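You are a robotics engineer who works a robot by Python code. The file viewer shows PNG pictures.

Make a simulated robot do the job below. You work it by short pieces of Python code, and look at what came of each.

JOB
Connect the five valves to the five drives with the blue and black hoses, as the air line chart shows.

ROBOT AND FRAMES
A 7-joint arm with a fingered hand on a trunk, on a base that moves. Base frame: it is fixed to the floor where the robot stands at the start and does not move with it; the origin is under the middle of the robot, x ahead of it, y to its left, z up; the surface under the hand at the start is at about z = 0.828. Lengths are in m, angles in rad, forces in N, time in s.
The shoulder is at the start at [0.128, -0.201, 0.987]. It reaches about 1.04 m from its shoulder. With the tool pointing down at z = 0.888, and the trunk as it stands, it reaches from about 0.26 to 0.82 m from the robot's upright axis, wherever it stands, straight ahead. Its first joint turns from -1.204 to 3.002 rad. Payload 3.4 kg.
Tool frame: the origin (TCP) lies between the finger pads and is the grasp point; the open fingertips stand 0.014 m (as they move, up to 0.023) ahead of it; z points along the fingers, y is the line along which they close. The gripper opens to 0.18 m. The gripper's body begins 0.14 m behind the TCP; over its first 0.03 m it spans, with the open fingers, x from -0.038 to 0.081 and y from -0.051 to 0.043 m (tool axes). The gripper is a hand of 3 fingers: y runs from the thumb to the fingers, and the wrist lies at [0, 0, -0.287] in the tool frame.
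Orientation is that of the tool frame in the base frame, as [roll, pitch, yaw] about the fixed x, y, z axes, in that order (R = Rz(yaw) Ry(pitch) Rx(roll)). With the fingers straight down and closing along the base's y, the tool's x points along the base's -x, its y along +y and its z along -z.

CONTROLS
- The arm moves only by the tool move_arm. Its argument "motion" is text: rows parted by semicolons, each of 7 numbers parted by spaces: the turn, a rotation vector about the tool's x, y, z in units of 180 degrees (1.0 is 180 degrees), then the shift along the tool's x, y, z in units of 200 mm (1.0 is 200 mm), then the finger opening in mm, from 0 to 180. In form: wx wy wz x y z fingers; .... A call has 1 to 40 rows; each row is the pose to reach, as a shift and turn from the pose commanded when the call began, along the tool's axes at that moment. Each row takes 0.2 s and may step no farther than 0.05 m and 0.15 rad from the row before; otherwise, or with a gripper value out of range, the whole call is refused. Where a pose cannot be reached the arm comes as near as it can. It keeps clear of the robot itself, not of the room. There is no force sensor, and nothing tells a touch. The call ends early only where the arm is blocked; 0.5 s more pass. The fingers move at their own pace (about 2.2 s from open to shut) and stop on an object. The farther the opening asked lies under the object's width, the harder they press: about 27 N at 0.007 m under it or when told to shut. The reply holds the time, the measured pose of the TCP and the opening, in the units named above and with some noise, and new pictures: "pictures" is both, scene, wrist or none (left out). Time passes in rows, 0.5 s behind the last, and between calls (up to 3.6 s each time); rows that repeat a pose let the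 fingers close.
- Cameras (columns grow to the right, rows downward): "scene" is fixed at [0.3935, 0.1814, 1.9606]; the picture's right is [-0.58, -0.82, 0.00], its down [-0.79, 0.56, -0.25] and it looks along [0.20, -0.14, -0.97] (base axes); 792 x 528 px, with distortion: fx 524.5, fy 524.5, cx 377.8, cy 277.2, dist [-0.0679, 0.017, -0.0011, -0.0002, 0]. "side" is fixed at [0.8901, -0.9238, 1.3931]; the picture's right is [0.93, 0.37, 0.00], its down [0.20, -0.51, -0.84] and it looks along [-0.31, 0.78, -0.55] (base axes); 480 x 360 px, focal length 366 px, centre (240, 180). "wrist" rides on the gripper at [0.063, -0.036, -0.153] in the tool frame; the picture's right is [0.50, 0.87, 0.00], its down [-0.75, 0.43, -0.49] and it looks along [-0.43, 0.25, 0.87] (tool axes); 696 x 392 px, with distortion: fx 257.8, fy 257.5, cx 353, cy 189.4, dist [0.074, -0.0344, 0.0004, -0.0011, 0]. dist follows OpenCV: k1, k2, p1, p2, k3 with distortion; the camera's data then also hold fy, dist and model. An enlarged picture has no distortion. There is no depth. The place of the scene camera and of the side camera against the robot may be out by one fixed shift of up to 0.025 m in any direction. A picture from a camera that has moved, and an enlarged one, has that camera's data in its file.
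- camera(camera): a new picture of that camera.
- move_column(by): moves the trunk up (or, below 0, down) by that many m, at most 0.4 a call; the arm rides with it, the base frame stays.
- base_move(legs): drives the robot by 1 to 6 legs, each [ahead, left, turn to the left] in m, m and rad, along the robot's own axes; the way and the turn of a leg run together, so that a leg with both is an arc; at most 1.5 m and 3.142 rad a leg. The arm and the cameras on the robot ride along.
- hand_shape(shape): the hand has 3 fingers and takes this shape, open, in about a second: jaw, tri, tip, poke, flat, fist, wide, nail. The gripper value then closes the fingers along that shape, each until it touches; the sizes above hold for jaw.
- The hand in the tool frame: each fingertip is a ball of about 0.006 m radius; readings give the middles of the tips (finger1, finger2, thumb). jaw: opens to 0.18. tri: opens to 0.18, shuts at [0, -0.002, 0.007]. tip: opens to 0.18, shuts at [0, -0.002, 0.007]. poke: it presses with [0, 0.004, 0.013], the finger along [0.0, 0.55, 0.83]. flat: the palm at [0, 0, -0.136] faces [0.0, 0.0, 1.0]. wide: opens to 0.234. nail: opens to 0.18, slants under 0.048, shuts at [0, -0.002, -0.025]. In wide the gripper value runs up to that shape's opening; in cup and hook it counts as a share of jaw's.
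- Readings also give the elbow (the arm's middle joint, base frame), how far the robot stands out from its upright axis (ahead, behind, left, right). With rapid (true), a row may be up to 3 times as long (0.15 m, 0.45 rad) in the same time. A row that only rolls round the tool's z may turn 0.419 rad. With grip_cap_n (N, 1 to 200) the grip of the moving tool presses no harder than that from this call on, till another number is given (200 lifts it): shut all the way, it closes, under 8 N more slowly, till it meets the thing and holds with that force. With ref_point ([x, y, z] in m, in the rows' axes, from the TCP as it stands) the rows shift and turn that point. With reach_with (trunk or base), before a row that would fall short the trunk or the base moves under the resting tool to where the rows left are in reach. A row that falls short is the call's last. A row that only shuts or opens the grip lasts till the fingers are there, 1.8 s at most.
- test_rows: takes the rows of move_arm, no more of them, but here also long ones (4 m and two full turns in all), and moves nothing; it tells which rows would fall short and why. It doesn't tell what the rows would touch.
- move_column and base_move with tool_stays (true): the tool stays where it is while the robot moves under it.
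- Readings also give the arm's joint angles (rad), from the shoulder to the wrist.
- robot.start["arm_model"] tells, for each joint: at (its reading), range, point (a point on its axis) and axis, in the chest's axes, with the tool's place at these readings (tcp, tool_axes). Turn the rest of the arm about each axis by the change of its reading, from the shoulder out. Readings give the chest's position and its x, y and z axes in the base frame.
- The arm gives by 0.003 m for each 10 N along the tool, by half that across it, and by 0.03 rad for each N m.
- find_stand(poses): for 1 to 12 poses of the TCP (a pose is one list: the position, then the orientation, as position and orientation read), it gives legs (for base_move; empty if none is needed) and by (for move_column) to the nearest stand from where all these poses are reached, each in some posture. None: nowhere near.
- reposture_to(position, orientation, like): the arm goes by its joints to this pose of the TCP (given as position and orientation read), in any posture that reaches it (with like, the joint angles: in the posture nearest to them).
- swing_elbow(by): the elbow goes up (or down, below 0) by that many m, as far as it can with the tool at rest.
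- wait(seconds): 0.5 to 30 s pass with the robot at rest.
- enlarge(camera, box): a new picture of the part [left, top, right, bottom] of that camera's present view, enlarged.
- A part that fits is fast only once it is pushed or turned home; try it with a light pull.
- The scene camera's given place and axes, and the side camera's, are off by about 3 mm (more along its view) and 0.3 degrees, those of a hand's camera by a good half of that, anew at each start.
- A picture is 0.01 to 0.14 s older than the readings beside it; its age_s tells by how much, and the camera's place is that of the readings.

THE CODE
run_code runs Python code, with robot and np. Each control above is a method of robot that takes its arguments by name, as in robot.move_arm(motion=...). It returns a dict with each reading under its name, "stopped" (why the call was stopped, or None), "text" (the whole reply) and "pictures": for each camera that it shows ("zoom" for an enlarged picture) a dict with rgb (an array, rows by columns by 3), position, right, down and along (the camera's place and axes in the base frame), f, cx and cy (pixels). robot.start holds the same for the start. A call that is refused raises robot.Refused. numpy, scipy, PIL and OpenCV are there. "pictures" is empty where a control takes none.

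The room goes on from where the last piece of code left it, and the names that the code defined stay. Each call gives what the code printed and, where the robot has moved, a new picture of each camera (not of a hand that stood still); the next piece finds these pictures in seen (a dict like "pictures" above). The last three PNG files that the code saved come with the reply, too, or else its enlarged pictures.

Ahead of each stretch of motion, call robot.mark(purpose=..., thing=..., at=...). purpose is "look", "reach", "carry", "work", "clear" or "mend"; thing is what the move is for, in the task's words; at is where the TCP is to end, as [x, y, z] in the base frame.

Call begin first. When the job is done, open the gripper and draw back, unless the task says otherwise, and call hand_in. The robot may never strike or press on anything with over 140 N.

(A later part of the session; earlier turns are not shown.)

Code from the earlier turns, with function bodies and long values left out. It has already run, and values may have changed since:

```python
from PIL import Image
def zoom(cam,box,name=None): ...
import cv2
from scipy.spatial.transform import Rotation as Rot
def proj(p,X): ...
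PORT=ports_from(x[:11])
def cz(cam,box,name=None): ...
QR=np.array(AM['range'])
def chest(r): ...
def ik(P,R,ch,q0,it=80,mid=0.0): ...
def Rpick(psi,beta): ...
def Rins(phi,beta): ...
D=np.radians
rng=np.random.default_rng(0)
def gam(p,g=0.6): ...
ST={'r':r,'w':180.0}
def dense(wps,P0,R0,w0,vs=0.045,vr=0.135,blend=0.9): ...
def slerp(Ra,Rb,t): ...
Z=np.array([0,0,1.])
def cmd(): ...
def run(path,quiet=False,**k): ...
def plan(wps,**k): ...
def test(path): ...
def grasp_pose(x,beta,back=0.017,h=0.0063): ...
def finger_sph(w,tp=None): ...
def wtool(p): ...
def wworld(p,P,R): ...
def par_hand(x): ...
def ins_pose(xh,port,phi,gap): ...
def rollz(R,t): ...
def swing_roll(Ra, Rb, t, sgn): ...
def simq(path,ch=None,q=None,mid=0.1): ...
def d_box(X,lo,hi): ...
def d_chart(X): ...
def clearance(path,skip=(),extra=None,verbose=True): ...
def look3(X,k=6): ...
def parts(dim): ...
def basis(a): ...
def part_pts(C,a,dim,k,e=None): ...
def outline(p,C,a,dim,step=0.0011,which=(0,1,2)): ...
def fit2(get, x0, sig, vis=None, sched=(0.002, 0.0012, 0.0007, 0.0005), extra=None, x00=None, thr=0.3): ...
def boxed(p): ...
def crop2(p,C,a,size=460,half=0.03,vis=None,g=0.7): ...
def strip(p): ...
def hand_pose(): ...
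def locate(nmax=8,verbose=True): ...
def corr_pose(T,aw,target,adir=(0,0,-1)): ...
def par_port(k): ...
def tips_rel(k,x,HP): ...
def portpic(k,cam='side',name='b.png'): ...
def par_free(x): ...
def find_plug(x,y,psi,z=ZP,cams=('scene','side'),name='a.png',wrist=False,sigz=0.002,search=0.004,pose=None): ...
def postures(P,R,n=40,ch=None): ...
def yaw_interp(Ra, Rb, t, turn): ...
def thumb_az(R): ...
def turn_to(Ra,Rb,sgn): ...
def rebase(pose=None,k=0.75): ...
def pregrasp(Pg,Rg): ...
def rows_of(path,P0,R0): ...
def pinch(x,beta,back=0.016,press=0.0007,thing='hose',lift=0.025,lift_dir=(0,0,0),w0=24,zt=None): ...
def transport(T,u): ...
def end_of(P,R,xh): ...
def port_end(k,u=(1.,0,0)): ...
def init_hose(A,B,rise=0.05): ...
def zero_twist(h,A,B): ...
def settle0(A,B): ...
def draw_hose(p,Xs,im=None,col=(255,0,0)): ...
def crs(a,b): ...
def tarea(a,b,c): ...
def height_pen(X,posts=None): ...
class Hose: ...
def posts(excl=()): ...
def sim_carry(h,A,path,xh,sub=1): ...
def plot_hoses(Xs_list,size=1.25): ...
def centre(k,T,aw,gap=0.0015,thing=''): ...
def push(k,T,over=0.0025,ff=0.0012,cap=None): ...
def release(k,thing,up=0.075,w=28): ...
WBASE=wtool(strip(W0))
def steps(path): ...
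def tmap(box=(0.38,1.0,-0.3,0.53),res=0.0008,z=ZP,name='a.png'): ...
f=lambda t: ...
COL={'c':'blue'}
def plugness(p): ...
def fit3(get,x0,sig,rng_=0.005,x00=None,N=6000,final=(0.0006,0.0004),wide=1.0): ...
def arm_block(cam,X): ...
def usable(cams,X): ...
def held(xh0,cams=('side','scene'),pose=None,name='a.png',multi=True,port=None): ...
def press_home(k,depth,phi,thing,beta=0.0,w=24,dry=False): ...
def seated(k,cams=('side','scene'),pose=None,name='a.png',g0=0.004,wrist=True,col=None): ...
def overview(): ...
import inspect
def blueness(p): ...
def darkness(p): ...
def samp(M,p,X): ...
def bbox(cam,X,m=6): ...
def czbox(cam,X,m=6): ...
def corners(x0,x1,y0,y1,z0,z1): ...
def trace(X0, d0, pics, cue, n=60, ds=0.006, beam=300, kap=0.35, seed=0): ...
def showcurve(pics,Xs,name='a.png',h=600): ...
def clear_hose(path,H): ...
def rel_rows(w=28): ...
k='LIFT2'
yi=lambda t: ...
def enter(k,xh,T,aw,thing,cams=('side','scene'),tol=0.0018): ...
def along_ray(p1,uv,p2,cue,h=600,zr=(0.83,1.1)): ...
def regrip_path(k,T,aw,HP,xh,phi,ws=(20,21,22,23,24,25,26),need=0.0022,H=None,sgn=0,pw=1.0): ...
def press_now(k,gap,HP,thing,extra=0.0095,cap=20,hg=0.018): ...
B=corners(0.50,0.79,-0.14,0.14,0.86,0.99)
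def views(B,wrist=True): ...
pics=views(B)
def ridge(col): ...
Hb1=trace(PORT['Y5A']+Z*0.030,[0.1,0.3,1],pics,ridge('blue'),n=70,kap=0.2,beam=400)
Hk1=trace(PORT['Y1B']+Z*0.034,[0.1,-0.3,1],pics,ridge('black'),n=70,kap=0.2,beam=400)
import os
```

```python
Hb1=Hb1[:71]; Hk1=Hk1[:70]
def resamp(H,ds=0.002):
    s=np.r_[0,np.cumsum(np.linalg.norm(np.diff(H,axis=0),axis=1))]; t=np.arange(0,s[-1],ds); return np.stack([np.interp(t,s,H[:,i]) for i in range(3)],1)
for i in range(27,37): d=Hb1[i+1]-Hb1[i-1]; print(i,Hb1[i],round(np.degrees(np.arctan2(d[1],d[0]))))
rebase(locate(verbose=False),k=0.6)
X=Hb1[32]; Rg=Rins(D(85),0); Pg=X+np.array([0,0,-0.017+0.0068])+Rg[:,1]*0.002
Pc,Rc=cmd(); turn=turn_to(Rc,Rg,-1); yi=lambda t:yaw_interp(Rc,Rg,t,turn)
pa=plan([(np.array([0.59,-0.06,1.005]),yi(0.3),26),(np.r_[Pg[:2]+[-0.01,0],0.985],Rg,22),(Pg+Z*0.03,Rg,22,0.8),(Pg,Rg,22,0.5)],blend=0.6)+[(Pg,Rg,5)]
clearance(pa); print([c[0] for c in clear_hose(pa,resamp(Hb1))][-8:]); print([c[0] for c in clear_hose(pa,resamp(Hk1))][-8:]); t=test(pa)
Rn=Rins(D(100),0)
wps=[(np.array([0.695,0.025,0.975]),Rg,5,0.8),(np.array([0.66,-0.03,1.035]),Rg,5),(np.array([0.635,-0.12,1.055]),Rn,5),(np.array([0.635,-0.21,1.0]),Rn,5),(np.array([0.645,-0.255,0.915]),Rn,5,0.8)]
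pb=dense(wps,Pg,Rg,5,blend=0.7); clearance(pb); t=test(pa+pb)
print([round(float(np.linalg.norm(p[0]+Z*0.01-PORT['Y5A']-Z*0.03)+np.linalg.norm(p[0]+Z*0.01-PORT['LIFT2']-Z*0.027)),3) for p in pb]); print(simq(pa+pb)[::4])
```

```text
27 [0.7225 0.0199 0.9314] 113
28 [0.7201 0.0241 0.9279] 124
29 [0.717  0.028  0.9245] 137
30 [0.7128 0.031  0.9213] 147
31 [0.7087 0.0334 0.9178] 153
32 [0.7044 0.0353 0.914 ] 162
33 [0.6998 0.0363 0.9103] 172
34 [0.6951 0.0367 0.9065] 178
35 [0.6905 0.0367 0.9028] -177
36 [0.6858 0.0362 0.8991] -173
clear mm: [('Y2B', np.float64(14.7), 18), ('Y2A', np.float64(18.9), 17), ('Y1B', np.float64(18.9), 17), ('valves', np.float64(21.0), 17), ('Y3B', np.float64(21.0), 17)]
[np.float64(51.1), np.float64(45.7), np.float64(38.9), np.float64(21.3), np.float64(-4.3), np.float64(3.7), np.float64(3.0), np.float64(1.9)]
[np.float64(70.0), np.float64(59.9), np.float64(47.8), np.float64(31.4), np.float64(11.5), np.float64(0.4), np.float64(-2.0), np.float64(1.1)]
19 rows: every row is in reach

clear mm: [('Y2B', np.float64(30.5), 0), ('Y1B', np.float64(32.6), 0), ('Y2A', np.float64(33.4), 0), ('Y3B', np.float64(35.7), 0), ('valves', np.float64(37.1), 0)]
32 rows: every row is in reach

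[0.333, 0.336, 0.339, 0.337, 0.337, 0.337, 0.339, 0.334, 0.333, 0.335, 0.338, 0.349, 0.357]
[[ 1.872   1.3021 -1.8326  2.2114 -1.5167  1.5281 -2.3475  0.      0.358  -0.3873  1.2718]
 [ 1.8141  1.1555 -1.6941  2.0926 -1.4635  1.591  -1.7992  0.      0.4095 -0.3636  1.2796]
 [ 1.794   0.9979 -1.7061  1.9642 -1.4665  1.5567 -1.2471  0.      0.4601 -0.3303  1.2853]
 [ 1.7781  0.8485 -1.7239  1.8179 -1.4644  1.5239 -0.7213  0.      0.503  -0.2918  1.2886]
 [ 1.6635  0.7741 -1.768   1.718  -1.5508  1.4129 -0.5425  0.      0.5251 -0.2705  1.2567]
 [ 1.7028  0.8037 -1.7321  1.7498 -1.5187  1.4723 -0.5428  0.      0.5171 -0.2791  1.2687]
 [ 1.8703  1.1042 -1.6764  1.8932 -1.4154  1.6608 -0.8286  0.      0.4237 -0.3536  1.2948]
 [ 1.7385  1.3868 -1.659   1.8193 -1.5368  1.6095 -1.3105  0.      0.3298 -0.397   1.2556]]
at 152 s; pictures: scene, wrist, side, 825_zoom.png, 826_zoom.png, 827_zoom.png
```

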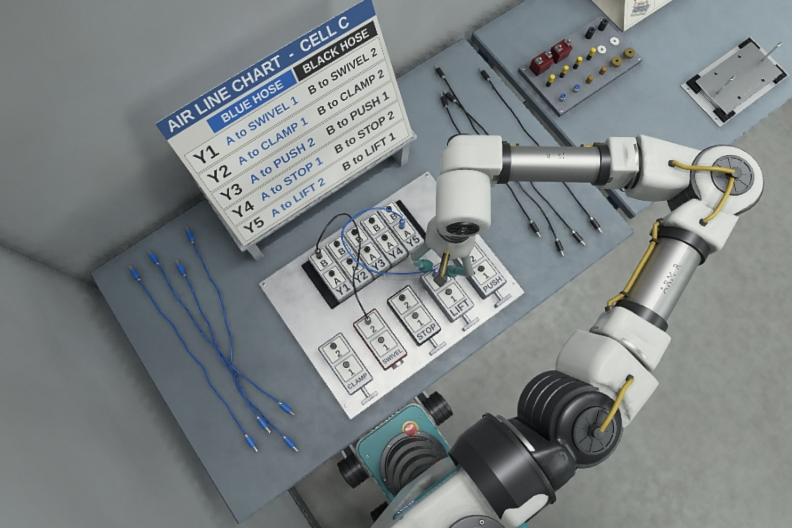

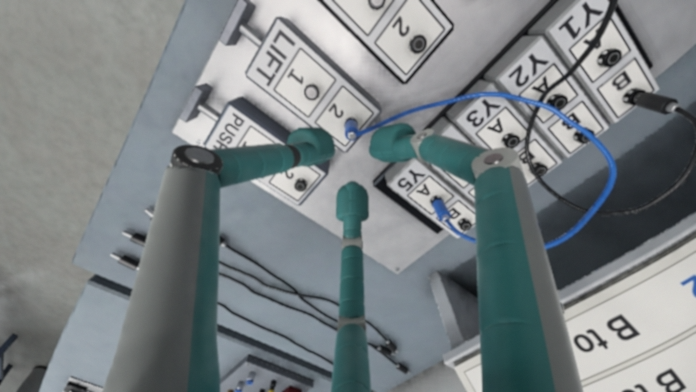

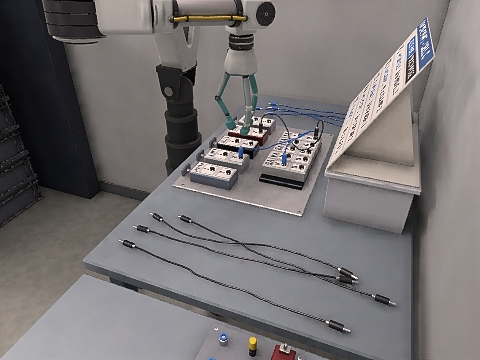

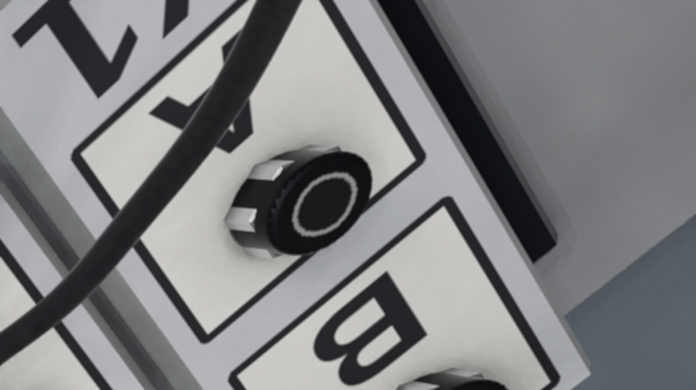

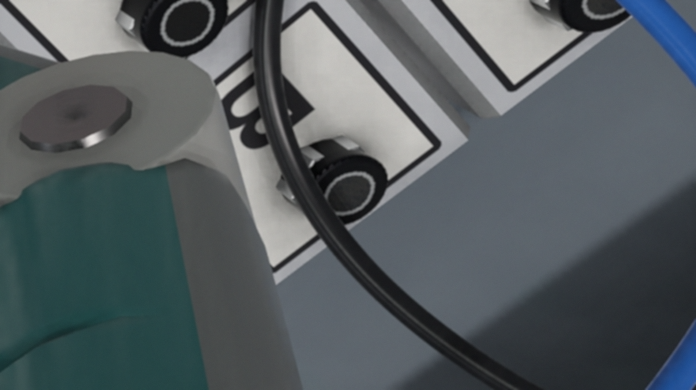

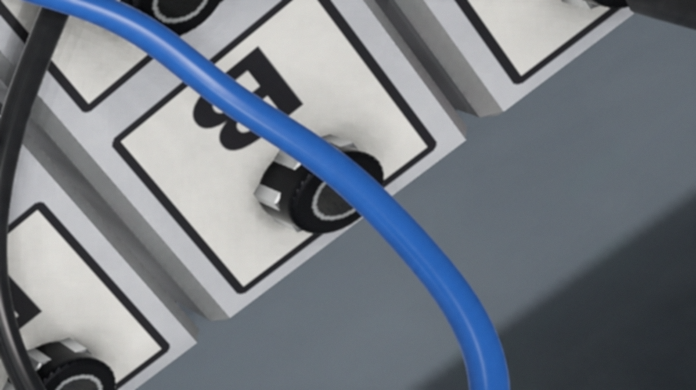

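```python
HB,HK=resamp(Hb1),resamp(Hk1)
def hclear(P,R,w,H):
    S,rr=finger_sph(w); X=S@R.T+P; return float((np.linalg.norm(X[:,None]-H[None],axis=2)-rr[:,None]).min()-0.0018)
res=[]
for i in (31,32,33,34,35):
  for az in (60,70,80,90):
    for oy in (0.002,0.004,0.006):
      for w in (24,30):
        Rg=Rins(D(az),0); Pg=Hb1[i]+np.array([0,0,-0.016+0.0068])+Rg[:,1]*oy
        cb=min(hclear(Pg+Z*h,Rg,w,HB) for h in np.arange(0,0.05,0.004)); ck=min(hclear(Pg+Z*h,Rg,w,HK) for h in np.arange(0,0.05,0.01))
        res.append((min(cb,ck+0.002),cb,ck,i,az,oy,w))
for r_ in sorted(res,reverse=True)[:6]: print(np.round(r_,4))
```

```text
[-0.0047 -0.0047  0.0059 34.     60.      0.006  24.    ]
[-0.0048 -0.0048  0.0033 33.     60.      0.006  24.    ]
[-0.0049 -0.0049  0.0052 35.     70.      0.006  24.    ]
[-0.005 -0.005 -0.007 31.    90.     0.002 24.   ]
[-0.005 -0.005  0.005 34.    60.     0.006 30.   ]
[-0.0052 -0.0052  0.0052 35.     60.      0.006  24.    ]
at 152 s; pictures: none, as the robot has not moved
```

```python
res=[]
HBs,HKs=HB[50:160],HK[:130]
for i in (32,33,34,35):
  for az in (50,65,80,95,110):
    for oy in (0.0,0.002,0.004):
      for w in (24,32):
        Rg=Rins(D(az),0); Pg=Hb1[i]+np.array([0,0,-0.016+0.0068])+Rg[:,1]*oy
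        c0=min(hclear(Pg,Rg,w,HBs),hclear(Pg,Rg,w,HKs)+0.002)
        if c0<0.0005: continue
        for dx in (-0.6,-0.3,0,0.3):
          for dy in (-0.3,0,0.3):
            d=np.array([dx,dy,1]); hs=np.arange(0,0.056,0.005)
            cb=min(hclear(Pg+d*h,Rg,w,HBs) for h in hs); ck=min(hclear(Pg+d*h,Rg,w,HKs) for h in hs[::2])
            res.append((min(cb,ck+0.002),cb,ck,i,az,oy,w,dx,dy))
for r_ in sorted(res,reverse=True)[:8]: print(np.round(r_,4))
```

```text
[ 0.0005  0.0006 -0.0015 35.     95.      0.002  32.      0.3     0.3   ]
[ 0.0002  0.0016 -0.0018 32.     80.      0.004  32.      0.3     0.3   ]
[ 0.0002  0.0009 -0.0018 35.     95.      0.     32.      0.3     0.3   ]
[ 0.0001  0.0001 -0.0019 34.     95.      0.004  24.      0.3     0.3   ]
[ 0.      0.     -0.0005 32.     80.      0.002  24.      0.3     0.3   ]
[ 0.      0.0005 -0.002  32.     80.      0.002  32.      0.3     0.    ]
[-0.     0.002 -0.002 32.    80.     0.002 32.     0.3    0.3  ]
[-0.0002 -0.0002 -0.0012 35.     95.      0.004  32.      0.3     0.3   ]
at 152 s; pictures: none, as the robot has not moved
```

```python
Rg=Rins(D(80),0); Pg=Hb1[32]+np.array([0,0,-0.016+0.0068])+Rg[:,1]*0.002; d=np.array([0.3,0.25,1])
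Pc,Rc=cmd(); turn=turn_to(Rc,Rg,-1); yi=lambda t:yaw_interp(Rc,Rg,t,turn)
pa=plan([(np.array([0.60,-0.05,1.005]),yi(0.35),27),(Pg+d*0.05+Z*0.03,Rg,27),(Pg+d*0.045,Rg,27,0.8),(Pg,Rg,27,0.5)],blend=0.5)+[(Pg,Rg,5)]
clearance(pa); print([float(c[0]) for c in clear_hose(pa,HB)][-8:]); print([float(c[0]) for c in clear_hose(pa,HK)][-8:]); t=test(pa)
if 'every row' in t:
    robot.mark(purpose='reach',thing='blue hose loop that covers the free valve ports',at=list(map(float,Pg)))
    r=run(pa,grip_cap_n=5)
    pS=cz('side',[255,95,335,175]); Image.fromarray(gam(pS,0.7)).resize((800,800),Image.BICUBIC).save('a.png')
```

```text
clear mm: [('Y2B', np.float64(15.3), 19), ('Y1B', np.float64(17.1), 18), ('Y2A', np.float64(18.1), 18), ('Y3B', np.float64(19.8), 18), ('valves', np.float64(22.0), 18)]
[40.8, 38.8, 36.1, 18.3, 0.8, 1.3, 1.7, 0.5]
[48.7, 37.6, 26.2, 7.9, 2.1, -1.1, -0.3, 4.0]
20 rows: every row is in reach

t 157.4 pos [0.702, 0.0343, 0.9022] ori [3.134, 0.006, -0.168] w 0.0057 stopped None
 tips [[0.007, 0.0043, 0.0071], [-0.0073, 0.0035, 0.006], [-0.0001, -0.0079, 0.0063]] 
 q [1.868, 0.717, -2.065, 1.738, -1.426, 1.237, -0.45] elbow [0.5317, -0.2517, 1.308] chest [0.2114, 0.1741, 1.242]
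 err mm [-2.1  1.  -2.6] cam [-0.6  3.2 -3. ] rad [-0.0065  0.0072  0.0066]
at 157 s; pictures: scene, wrist, side, a.png
```

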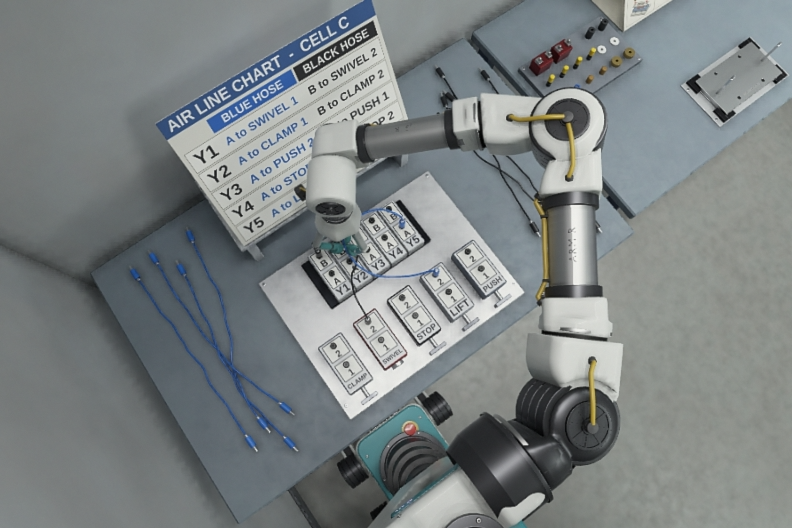

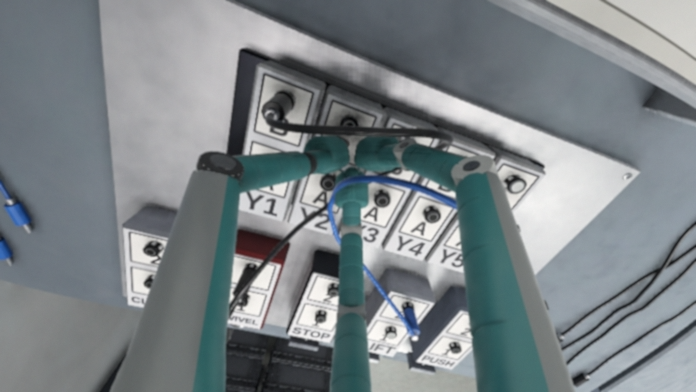

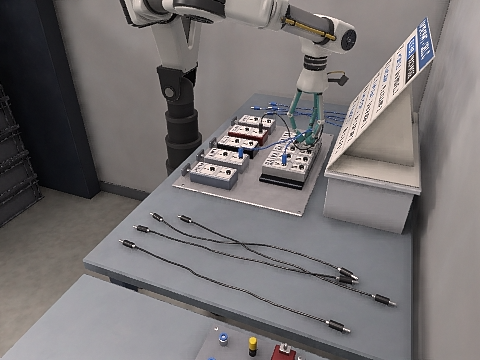

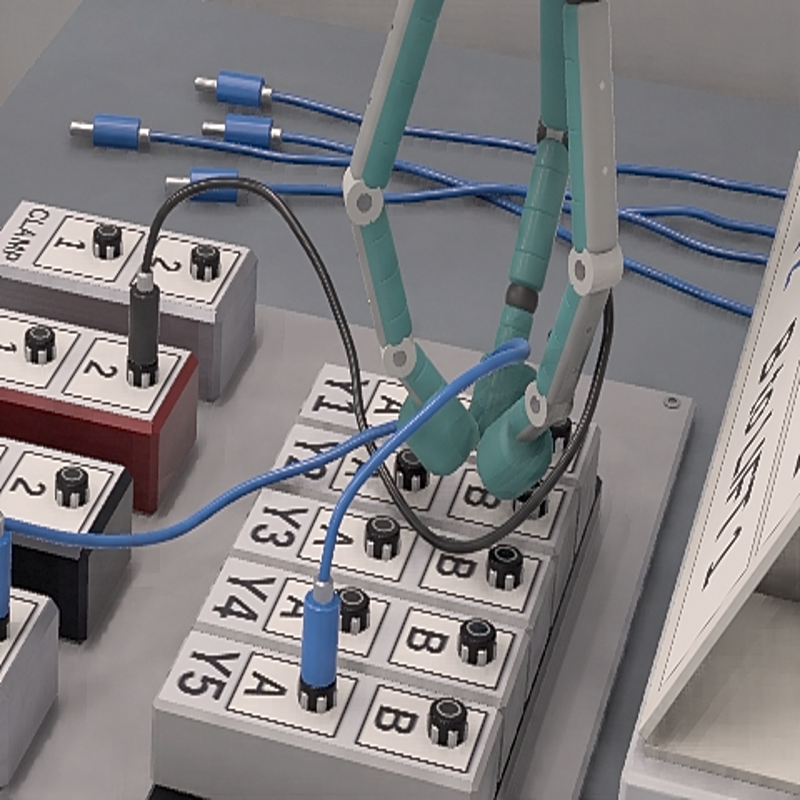

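```python
Rn=Rins(D(150),0); Pc,Rc=cmd(); turn=turn_to(Rc,Rn,1); yi=lambda t:yaw_interp(Rc,Rn,t,turn)
E=np.array([0.64,-0.255,0.905])
wps=[(np.array([0.695,0.025,0.975]),yi(0.15),5,0.8),(np.array([0.66,-0.03,1.035]),yi(0.45),5),(np.array([0.635,-0.12,1.05]),yi(0.8),5),(np.array([0.632,-0.21,0.995]),Rn,5),(E,Rn,5,0.8)]
pb=plan(wps,blend=0.7); clearance(pb); t=test(pb); print(simq(pb)[::4])
if 'every row' in t:
    robot.mark(purpose='carry',thing='blue hose loop, laid aside to uncover the valve ports',at=list(map(float,E)))
    r=run(pb)
    pS=cz('side',[215,95,335,215]); Image.fromarray(gam(pS,0.7)).resize((900,900),Image.BICUBIC).save('a.png')
```

```text
clear mm: [('Y2B', np.float64(31.3), 0), ('Y1B', np.float64(32.9), 0), ('Y2A', np.float64(34.0), 0), ('Y3B', np.float64(36.4), 0), ('valves', np.float64(38.0), 0)]
15 rows: every row is in reach

[[ 1.8054  0.7641 -1.9307  1.7298 -1.4606  1.3319 -0.509   0.      0.5225 -0.2664  1.2887]
 [ 1.8895  0.9491 -1.761   1.8468 -1.4019  1.5668 -0.9878  0.      0.4692 -0.3165  1.3047]
 [ 1.9221  1.2221 -1.7208  1.8944 -1.4221  1.6767 -1.7005  0.      0.3827 -0.3731  1.2862]
 [ 1.645   1.4159 -1.6384  1.79   -1.5714  1.5414 -2.241   0.      0.319  -0.3977  1.242 ]]
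t 161.4 pos [0.6389, -0.2548, 0.9056] ori [3.139, 0.009, 1.049] w 0.0051 stopped None
 tips [[0.008, 0.0039, 0.0071], [-0.0078, 0.0052, 0.0076], [-0.0001, -0.0089, 0.0073]] 
 q [1.829, 1.414, -1.963, 1.765, -1.583, 1.403, -2.271] elbow [0.3193, -0.3966, 1.26] chest [0.2101, 0.1708, 1.2515]
 err mm [-1.1  0.2  0.6] cam [-1.4  1.4  0.6] rad [-0.0091  0.0022  0.0018]
at 161 s; pictures: scene, wrist, side, a.png
```

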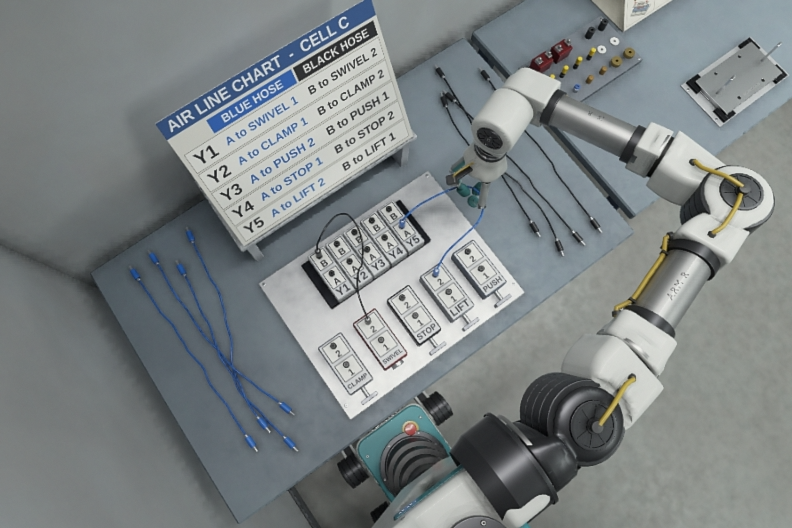

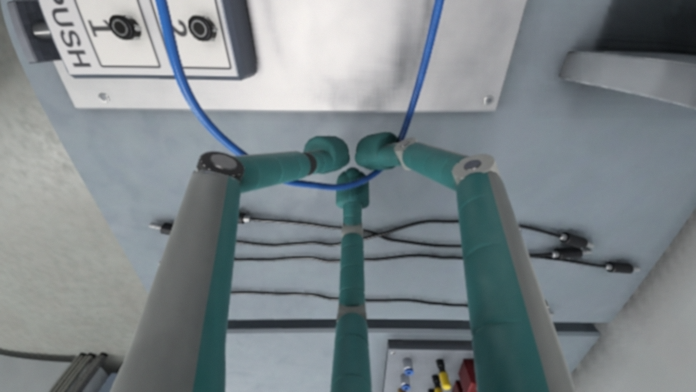

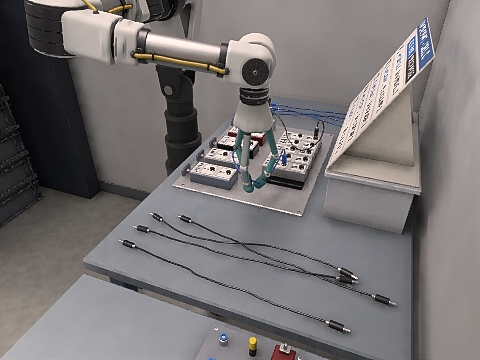

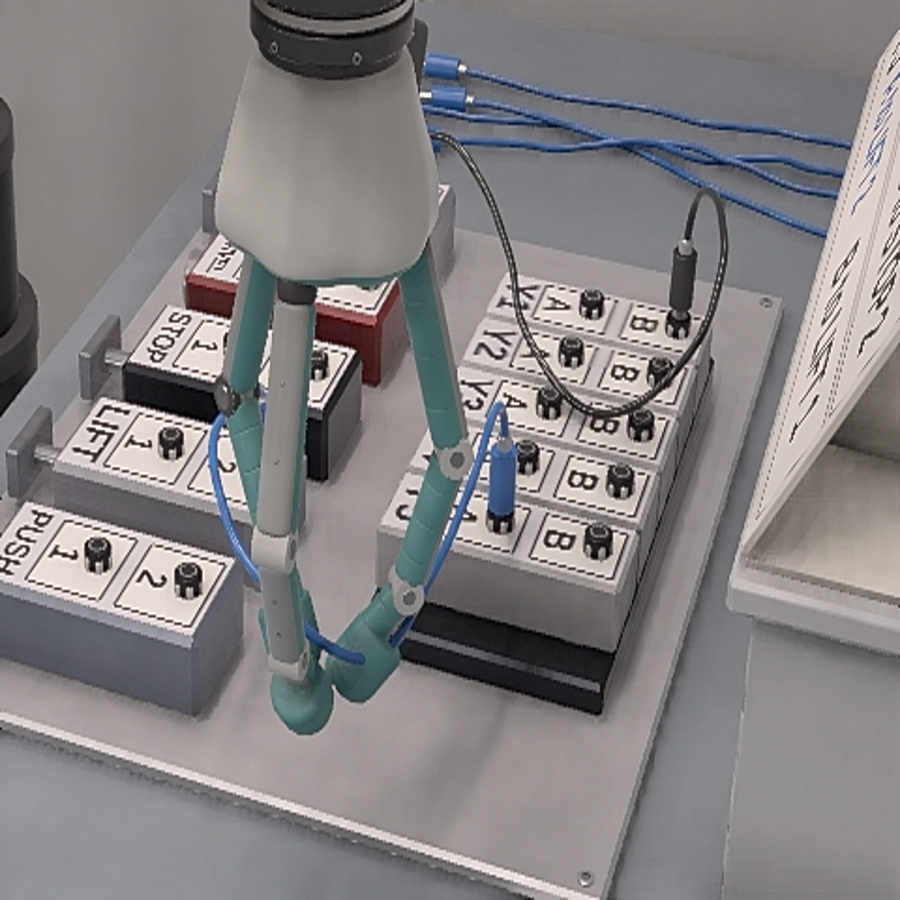

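```python
COL['c']='black'
K2=find_plug(0.441,-0.371,D(162),name='a.png'); K3=find_plug(0.437,-0.418,D(180),name=None); K4=find_plug(0.507,-0.352,D(172),name='b.png'); K5=find_plug(0.437,-0.474,D(178),name=None)
x3=lambda v:[v[0],v[1],v[3]]
for beta in (44,47,50):
    Pg,Rg=grasp_pose(x3(K2),D(beta)); print(beta); clearance([(Pg,Rg,24),(Pg,Rg,13.5)],extra={'k3':x3(K3),'k4':x3(K4)})
print(postures(Pg,Rg,30)[::2])
B=corners(0.52,0.79,-0.06,0.14,0.86,0.97); pics=views(B,wrist=False)
Hk1=trace(PORT['Y1B']+Z*0.034,[0.1,-0.3,1],pics,ridge('black'),n=50,kap=0.2,beam=400); print(Hk1[::4]); showcurve(pics,[Hk1],name='c.png')
```

```text
plug [ 0.4416 -0.3703  0.8261] psi 160.9 pitch 0.1 [(98, 84), (81, 74)]
plug [ 0.4332 -0.4191  0.8262] psi 181.8 pitch 0.1 [(101, 84), (90, 77)]
plug [ 0.5081 -0.3519  0.8266] psi 171.0 pitch 0.1 [(99, 65), (87, 79)]
plug [ 0.4337 -0.4734  0.8267] psi 175.3 pitch 0.2 [(101, 70), (86, 76)]
44
clear mm: [('k4', np.float64(-1.7), 0), ('table', np.float64(-1.0), 0), ('k3', np.float64(3.3), 0), ('table2', np.float64(101.3), 0), ('board', np.float64(102.3), 0)]
47
clear mm: [('table', np.float64(-1.0), 0), ('k4', np.float64(-0.4), 0), ('k3', np.float64(3.7), 0), ('board', np.float64(102.3), 0), ('table2', np.float64(102.7), 0)]
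50
clear mm: [('table', np.float64(-0.9), 0), ('k4', np.float64(0.9), 0), ('k3', np.float64(4.2), 0), ('board', np.float64(102.2), 0), ('table2', np.float64(104.4), 0)]
[[ 1.2929  1.469  -1.6915  1.6586  1.8408 -1.7606  0.5016  0.293  -0.4054  1.2239]
 [ 2.0202  1.3978 -2.5311  1.6521  1.9433 -1.6395  0.4613  0.3144 -0.4017  1.2594]
 [ 0.1391  1.3495 -0.345   1.6652  1.6689 -1.9766  0.5432  0.2672 -0.3988  1.1579]
 [ 1.004   0.0705  1.4044  1.2591 -1.5394 -1.9522 -1.0607  0.5446 -0.0835  1.0398]
 [ 1.1027  0.0601  1.5419  1.2601 -1.6766 -1.8457 -1.0568  0.5621 -0.08    1.0681]
 [ 1.5252  0.1141  1.9018  1.6306  0.9681  1.4119  1.8774  0.6028 -0.099   1.2109]
 [ 1.2542  0.0353  1.6375  1.655   1.2338  1.6808  1.7408  0.5857 -0.0705  1.1177]
 [ 1.1735  0.0286  1.5591  1.6592  1.3035  1.7645  1.7147  0.5752 -0.068   1.0913]]
[[ 0.7211  0.0895  0.9124]
 [ 0.7268  0.0809  0.9338]
 [ 0.737   0.0626  0.9444]
 [ 0.7457  0.0403  0.945 ]
 [ 0.7517  0.0179  0.9398]
 [ 0.7491 -0.0014  0.9264]
 [ 0.7394 -0.0104  0.9069]
 [ 0.7227 -0.0115  0.8897]
 [ 0.7034 -0.0076  0.8762]
 [ 0.6824  0.0031  0.8741]
 [ 0.6637  0.0164  0.8806]
 [ 0.6474  0.0295  0.8922]
 [ 0.6366  0.0444  0.9077]]
at 161 s; pictures: a.png, b.png, c.png
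```

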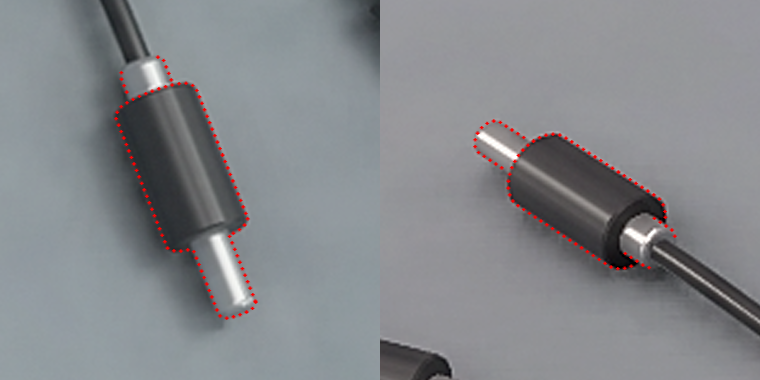

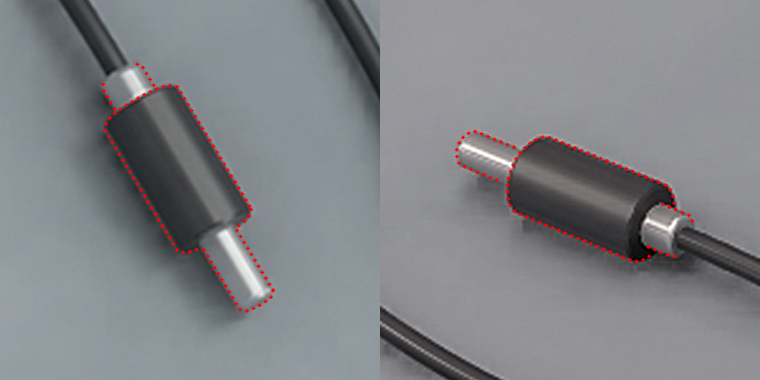

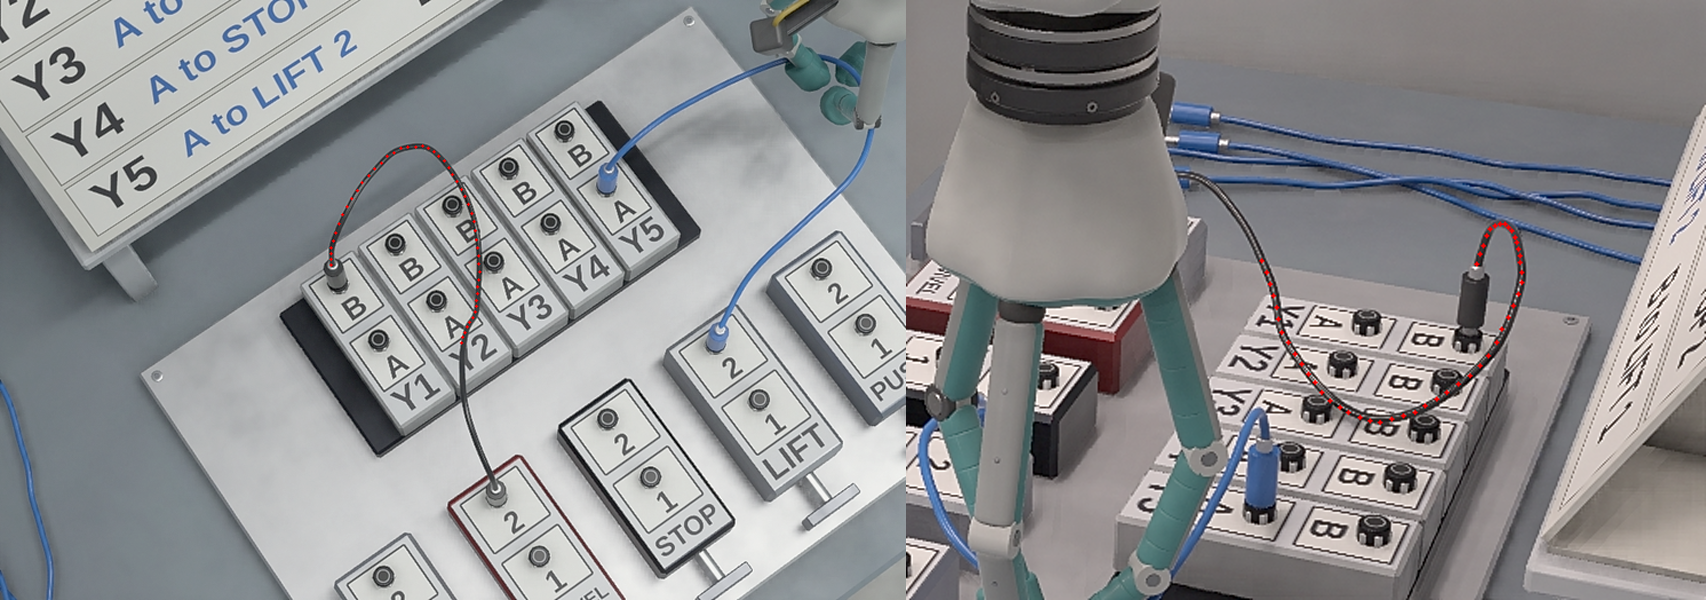

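```python
ex={'k3':x3(K3),'k4':x3(K4)}
for beta in (48,51,54):
    row=[]
    for dps in (-8,-4,0,4,8):
        Pg,Rg=grasp_pose(x3(K2),D(beta)); M=Pg+Rg@np.array([0,0.00715,0.0068]); Rg=Rpick(K2[3]+D(dps),D(beta)); Pg=M-Rg@np.array([0,0.00715,0.0068])
        o=dict(clearance([(Pg,Rg,24),(Pg,Rg,13.5)],extra=ex,verbose=False)); row.append((dps,round(o['k4'][0]*1000,1),round(o['k3'][0]*1000,1)))
    print(beta,[(a,float(b),float(c)) for a,b,c in row])
Pg,Rg=grasp_pose(x3(K2),D(51)); Pp=pregrasp(Pg,Rg); Pc,Rc=cmd()
path=dense([(Pc+np.array([0,-0.005,0.035]),Rc,40),(np.array([0.56,-0.33,0.95]),slerp(Rc,Rg,0.4),30),(Pp+np.array([0.005,0,0.05]),Rg,24),(Pp,Rg,24,0.5)],Pc,Rc,40,blend=0.6)
t=test(path); print(simq(path)[::3]); print([ (j['range']) for j in robot.start['arm_model']['joints']] if 'joints' in robot.start['arm_model'] else robot.start['arm_model'].keys())
```

```text
48 [(-8, 0.4, 0.5), (-4, -0.3, 1.9), (0, 0.1, 3.8), (4, 1.1, 6.0), (8, 2.6, 8.1)]
51 [(-8, 1.5, 1.5), (-4, 0.9, 2.6), (0, 1.4, 4.3), (4, 2.5, 6.3), (8, 4.0, 8.3)]
54 [(-8, 2.5, 2.4), (-4, 2.2, 3.5), (0, 2.7, 4.9), (4, 4.0, 6.7), (8, 5.4, 8.5)]
10 rows: every row is in reach

[[ 1.7322  1.4231 -1.8214  1.7328 -1.5657  1.458  -2.3115  0.      0.3143 -0.4018  1.2527]
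 [ 1.5556  1.5149 -1.6203  1.5505 -1.4515  1.7443 -2.654   0.      0.2801 -0.4083  1.2451]
 [ 1.3544  1.4848 -1.6323  1.3253 -1.4067  1.9055 -2.9603  0.0001  0.2892 -0.4064  1.2313]
 [ 0.4257  1.3953 -0.6582  1.2856 -1.5637  1.9498 -2.972   0.0061  0.2836 -0.4012  1.179 ]]
dict_keys(['at', 'range', 'point', 'axis', 'slides', 'tcp', 'tool_axes'])
at 161 s; pictures: scene, wrist, side
```

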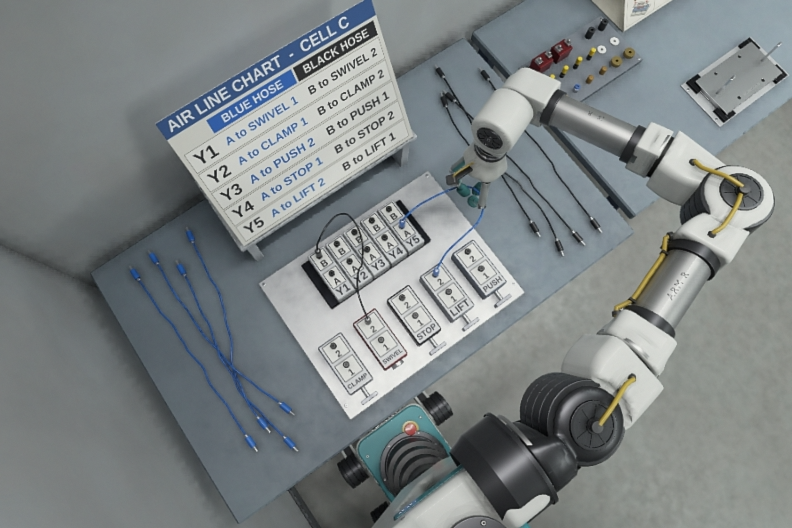

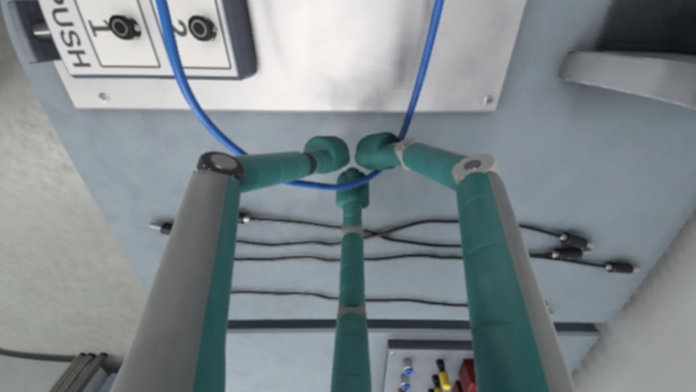

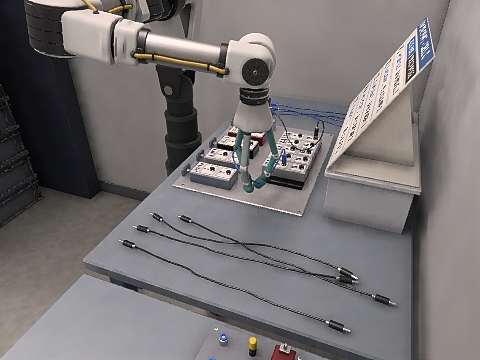

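```python
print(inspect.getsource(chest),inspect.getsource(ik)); print(np.array(robot.start['arm_model']['range']))
```

```text
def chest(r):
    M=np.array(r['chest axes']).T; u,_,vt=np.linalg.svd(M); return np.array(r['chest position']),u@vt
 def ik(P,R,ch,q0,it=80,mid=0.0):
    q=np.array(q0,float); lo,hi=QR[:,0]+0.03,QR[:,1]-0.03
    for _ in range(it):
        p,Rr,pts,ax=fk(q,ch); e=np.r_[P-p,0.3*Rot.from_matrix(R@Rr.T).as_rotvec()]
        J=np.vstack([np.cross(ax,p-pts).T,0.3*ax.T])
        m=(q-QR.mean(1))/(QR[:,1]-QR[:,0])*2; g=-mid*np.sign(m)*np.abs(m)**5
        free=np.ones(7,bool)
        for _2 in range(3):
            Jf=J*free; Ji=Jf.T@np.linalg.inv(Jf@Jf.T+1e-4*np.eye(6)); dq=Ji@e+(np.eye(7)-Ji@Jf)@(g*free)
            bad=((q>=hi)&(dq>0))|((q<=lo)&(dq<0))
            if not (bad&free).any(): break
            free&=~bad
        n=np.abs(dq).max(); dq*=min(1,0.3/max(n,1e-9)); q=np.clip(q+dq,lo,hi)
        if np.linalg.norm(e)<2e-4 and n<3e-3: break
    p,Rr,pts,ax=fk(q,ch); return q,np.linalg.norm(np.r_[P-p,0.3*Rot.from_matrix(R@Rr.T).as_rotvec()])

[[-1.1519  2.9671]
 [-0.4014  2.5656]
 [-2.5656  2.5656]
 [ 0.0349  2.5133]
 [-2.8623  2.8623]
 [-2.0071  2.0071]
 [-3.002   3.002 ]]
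at 161 s; pictures: none, as the robot has not moved
```

```python
def ch_at(bx,by,th=0,dz=0):
    c,A=chest(ST['r']); b=np.array(ST['r']['robot x, y, heading']); Rz=Rot.from_rotvec([0,0,th-b[2]]).as_matrix()
    return np.array([bx,by,0])+Rz@(c-np.array([b[0],b[1],0]))+Z*dz,Rz@A
def best_q(P,R,ch,q0=None,n=6):
    best=None
    for i in range(n):
        q=np.array([1.6,0.9,-1.7,1.8,-1.5,1.5,rng.uniform(-2.5,0.5)])+rng.normal(size=7)*0.25 if q0 is None or i else q0
        q,e=ik(P,R,ch,q,50,mid=0.2); m=np.minimum(q-QR[:,0],QR[:,1]-q).min()-e*100
        if q[5]>0 and (best is None or m>best[0]): best=(m,q)
    return best if best else (-9,np.zeros(7))
xh0=np.array([0.001,.006,.007,D(43),0,.015])
poses={'k2n':grasp_pose([K2[0],K2[1],K2[3]+D(5)],D(51)),'k3n':grasp_pose(x3(K3),D(48)),'Y4B':ins_pose(xh0,PORT['Y4B'],D(115),0.005),'Y2B':ins_pose(xh0,PORT['Y2B'],D(150),0.005),'tail':grasp_pose([0.7,-0.32,D(-20)],D(46)),'ST2':ins_pose(xh0,PORT['STOP2'],D(110),0.005),'PU1':ins_pose(xh0,PORT['PUSH1'],D(130),0.005),'CL2':ins_pose(xh0,PORT['CLAMP2'],D(150),0.005),'k4f':grasp_pose([0.958,-0.423,D(-6)],D(46))}
print(list(poses))
for bx,by,th,dz in [(0.197,0.179,0,0),(0.197,0.05,0,0),(0.197,-0.05,0,0),(0.12,-0.05,0,0),(0.12,0.05,0,0),(0.197,-0.15,0,0),(0.1,-0.15,0,0),(0.197,0.179,-0.4,0),(0.197,0.05,0,-0.12),(0.197,0.179,0,0.12)]:
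    ch=ch_at(bx,by,th,dz); print((bx,by,th,dz),[round(float(best_q(P,R,ch)[0]),2) for P,R in poses.values()])
```

```text
['k2n', 'k3n', 'Y4B', 'Y2B', 'tail', 'ST2', 'PU1', 'CL2', 'k4f']
(0.197, 0.179, 0, 0) [-1.39, -6.82, 0.34, 0.41, 0.22, 0.32, -4.93, 0.16, 0.78]
(0.197, 0.05, 0, 0) [0.28, 0.05, 0.3, 0.43, 0.1, 0.27, -0.35, 0.01, 0.89]
(0.197, -0.05, 0, 0) [0.36, 0.24, 0.26, 0.23, 0.09, 0.07, 0.21, -4.59, 0.59]
(0.12, -0.05, 0, 0) [0.31, 0.21, 0.26, 0.27, 0.19, 0.12, 0.34, -1.93, 0.84]
(0.12, 0.05, 0, 0) [0.24, -0.84, 0.34, 0.49, 0.2, 0.28, 0.15, 0.07, 0.74]
(0.197, -0.15, 0, 0) [0.44, 0.32, 0.03, 0.02, 0.21, -3.43, 0.12, -10.27, 0.45]
(0.1, -0.15, 0, 0) [0.37, 0.25, -0.36, 0.03, 0.27, -2.34, 0.27, -7.81, 0.73]
(0.197, 0.179, -0.4, 0) [-3.74, 0.12, 0.39, 0.45, 0.36, 0.27, 0.02, 0.02, -0.34]
(0.197, 0.05, 0, -0.12) [0.05, 0.0, 0.28, 0.42, 0.16, 0.31, -3.18, 0.02, 0.96]
(0.197, 0.179, 0, 0.12) [-3.01, -7.37, 0.39, 0.42, 0.13, 0.29, 0.04, 0.19, 0.49]
at 161 s; pictures: none, as the robot has not moved
```

```python
Pc,Rc=cmd(); robot.mark(purpose='clear',thing='blue hose loop',at=list(map(float,Pc+Z*0.08)))
r=run([(Pc,Rc,30),(Pc+Z*0.012+np.array([0,0.003,0]),Rc,30),(Pc+Z*0.045,Rc,30),(Pc+Z*0.08,Rc,28)])
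pS=cz('side',[195,95,335,215]); Image.fromarray(gam(pS,0.7)).resize((980,840),Image.BICUBIC).save('a.png')
```

```text
t 163.2 pos [0.6384, -0.2513, 0.9849] ori [-3.136, 0.004, 1.049] w 0.0285 stopped None
 tips [[0.0184, 0.0093, 0.0065], [-0.0183, 0.0108, 0.0074], [-0.0001, -0.0218, 0.0077]] 
 q [1.911, 1.428, -1.85, 1.775, -1.529, 1.592, -2.274] elbow [0.3121, -0.4005, 1.2698] chest [0.2085, 0.1715, 1.2506]
 err mm [-1.6  3.7 -0.1] cam [-0.8  2.8 -0.5] rad [-0.0007  0.0068  0.0018]
at 163 s; pictures: scene, wrist, side, a.png
```

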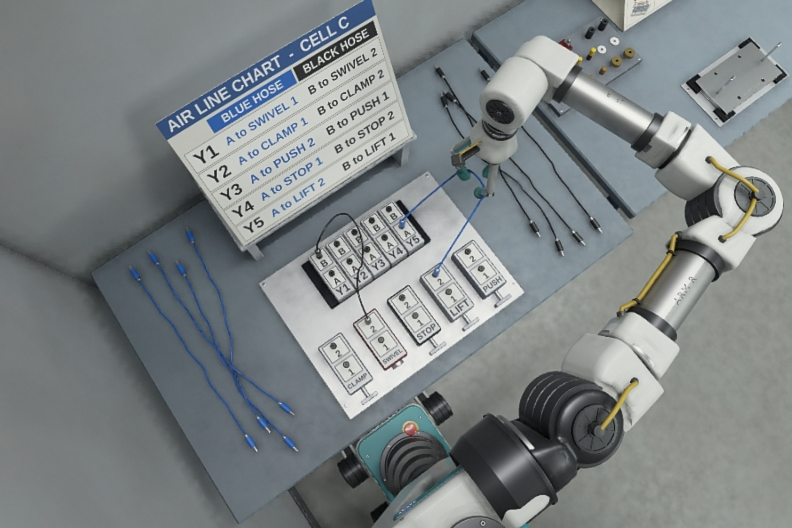

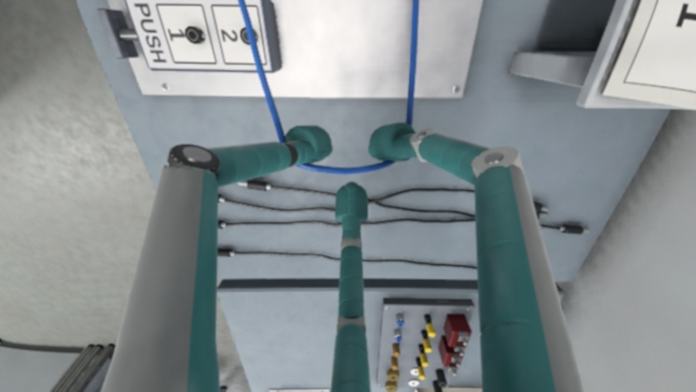

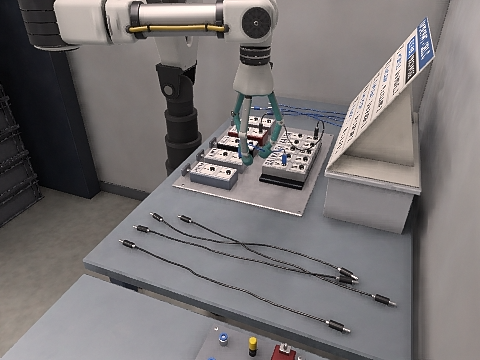

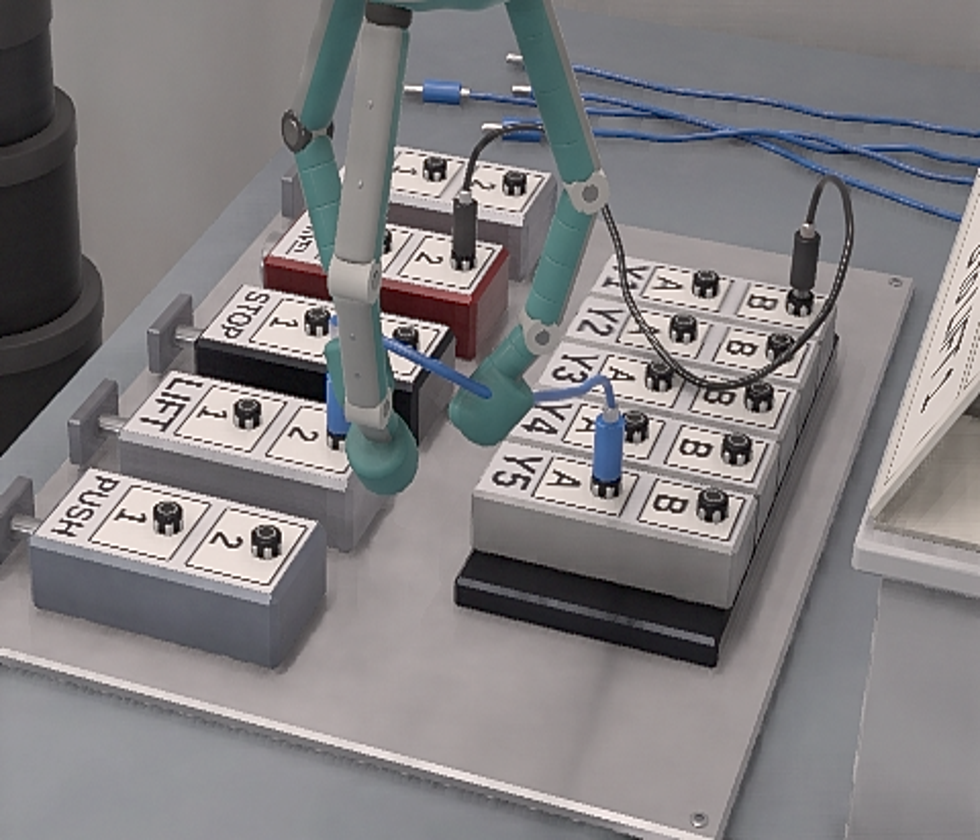

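```python
Pc,Rc=cmd(); E=Pc+np.array([-0.003,0.045,-0.005]); robot.mark(purpose='mend',thing='blue hose loop caught on the fingers',at=list(map(float,E)))
r=run([(Pc+np.array([0,0.02,-0.005]),Rc,28),(Pc+np.array([-0.002,0.038,-0.007]),Rc,42),(E,Rc,58)])
pS=cz('side',[195,95,335,215]); Image.fromarray(gam(pS,0.7)).resize((980,840),Image.BICUBIC).save('a.png')
```

```text
t 164.4 pos [0.6357, -0.2097, 0.9792] ori [-3.136, 0.006, 1.049] w 0.0577 stopped None
 tips [[0.031, 0.0173, 0.0086], [-0.0304, 0.0183, 0.0069], [0.0002, -0.0351, 0.0074]] 
 q [1.881, 1.372, -1.838, 1.848, -1.522, 1.571, -2.15] elbow [0.3321, -0.3922, 1.2735] chest [0.2082, 0.1726, 1.2508]
 err mm [-1.3  0.3 -0.8] cam [-0.3  1.1 -0.7] rad [-0.0024  0.0078  0.0018]
at 164 s; pictures: scene, wrist, side, a.png
```

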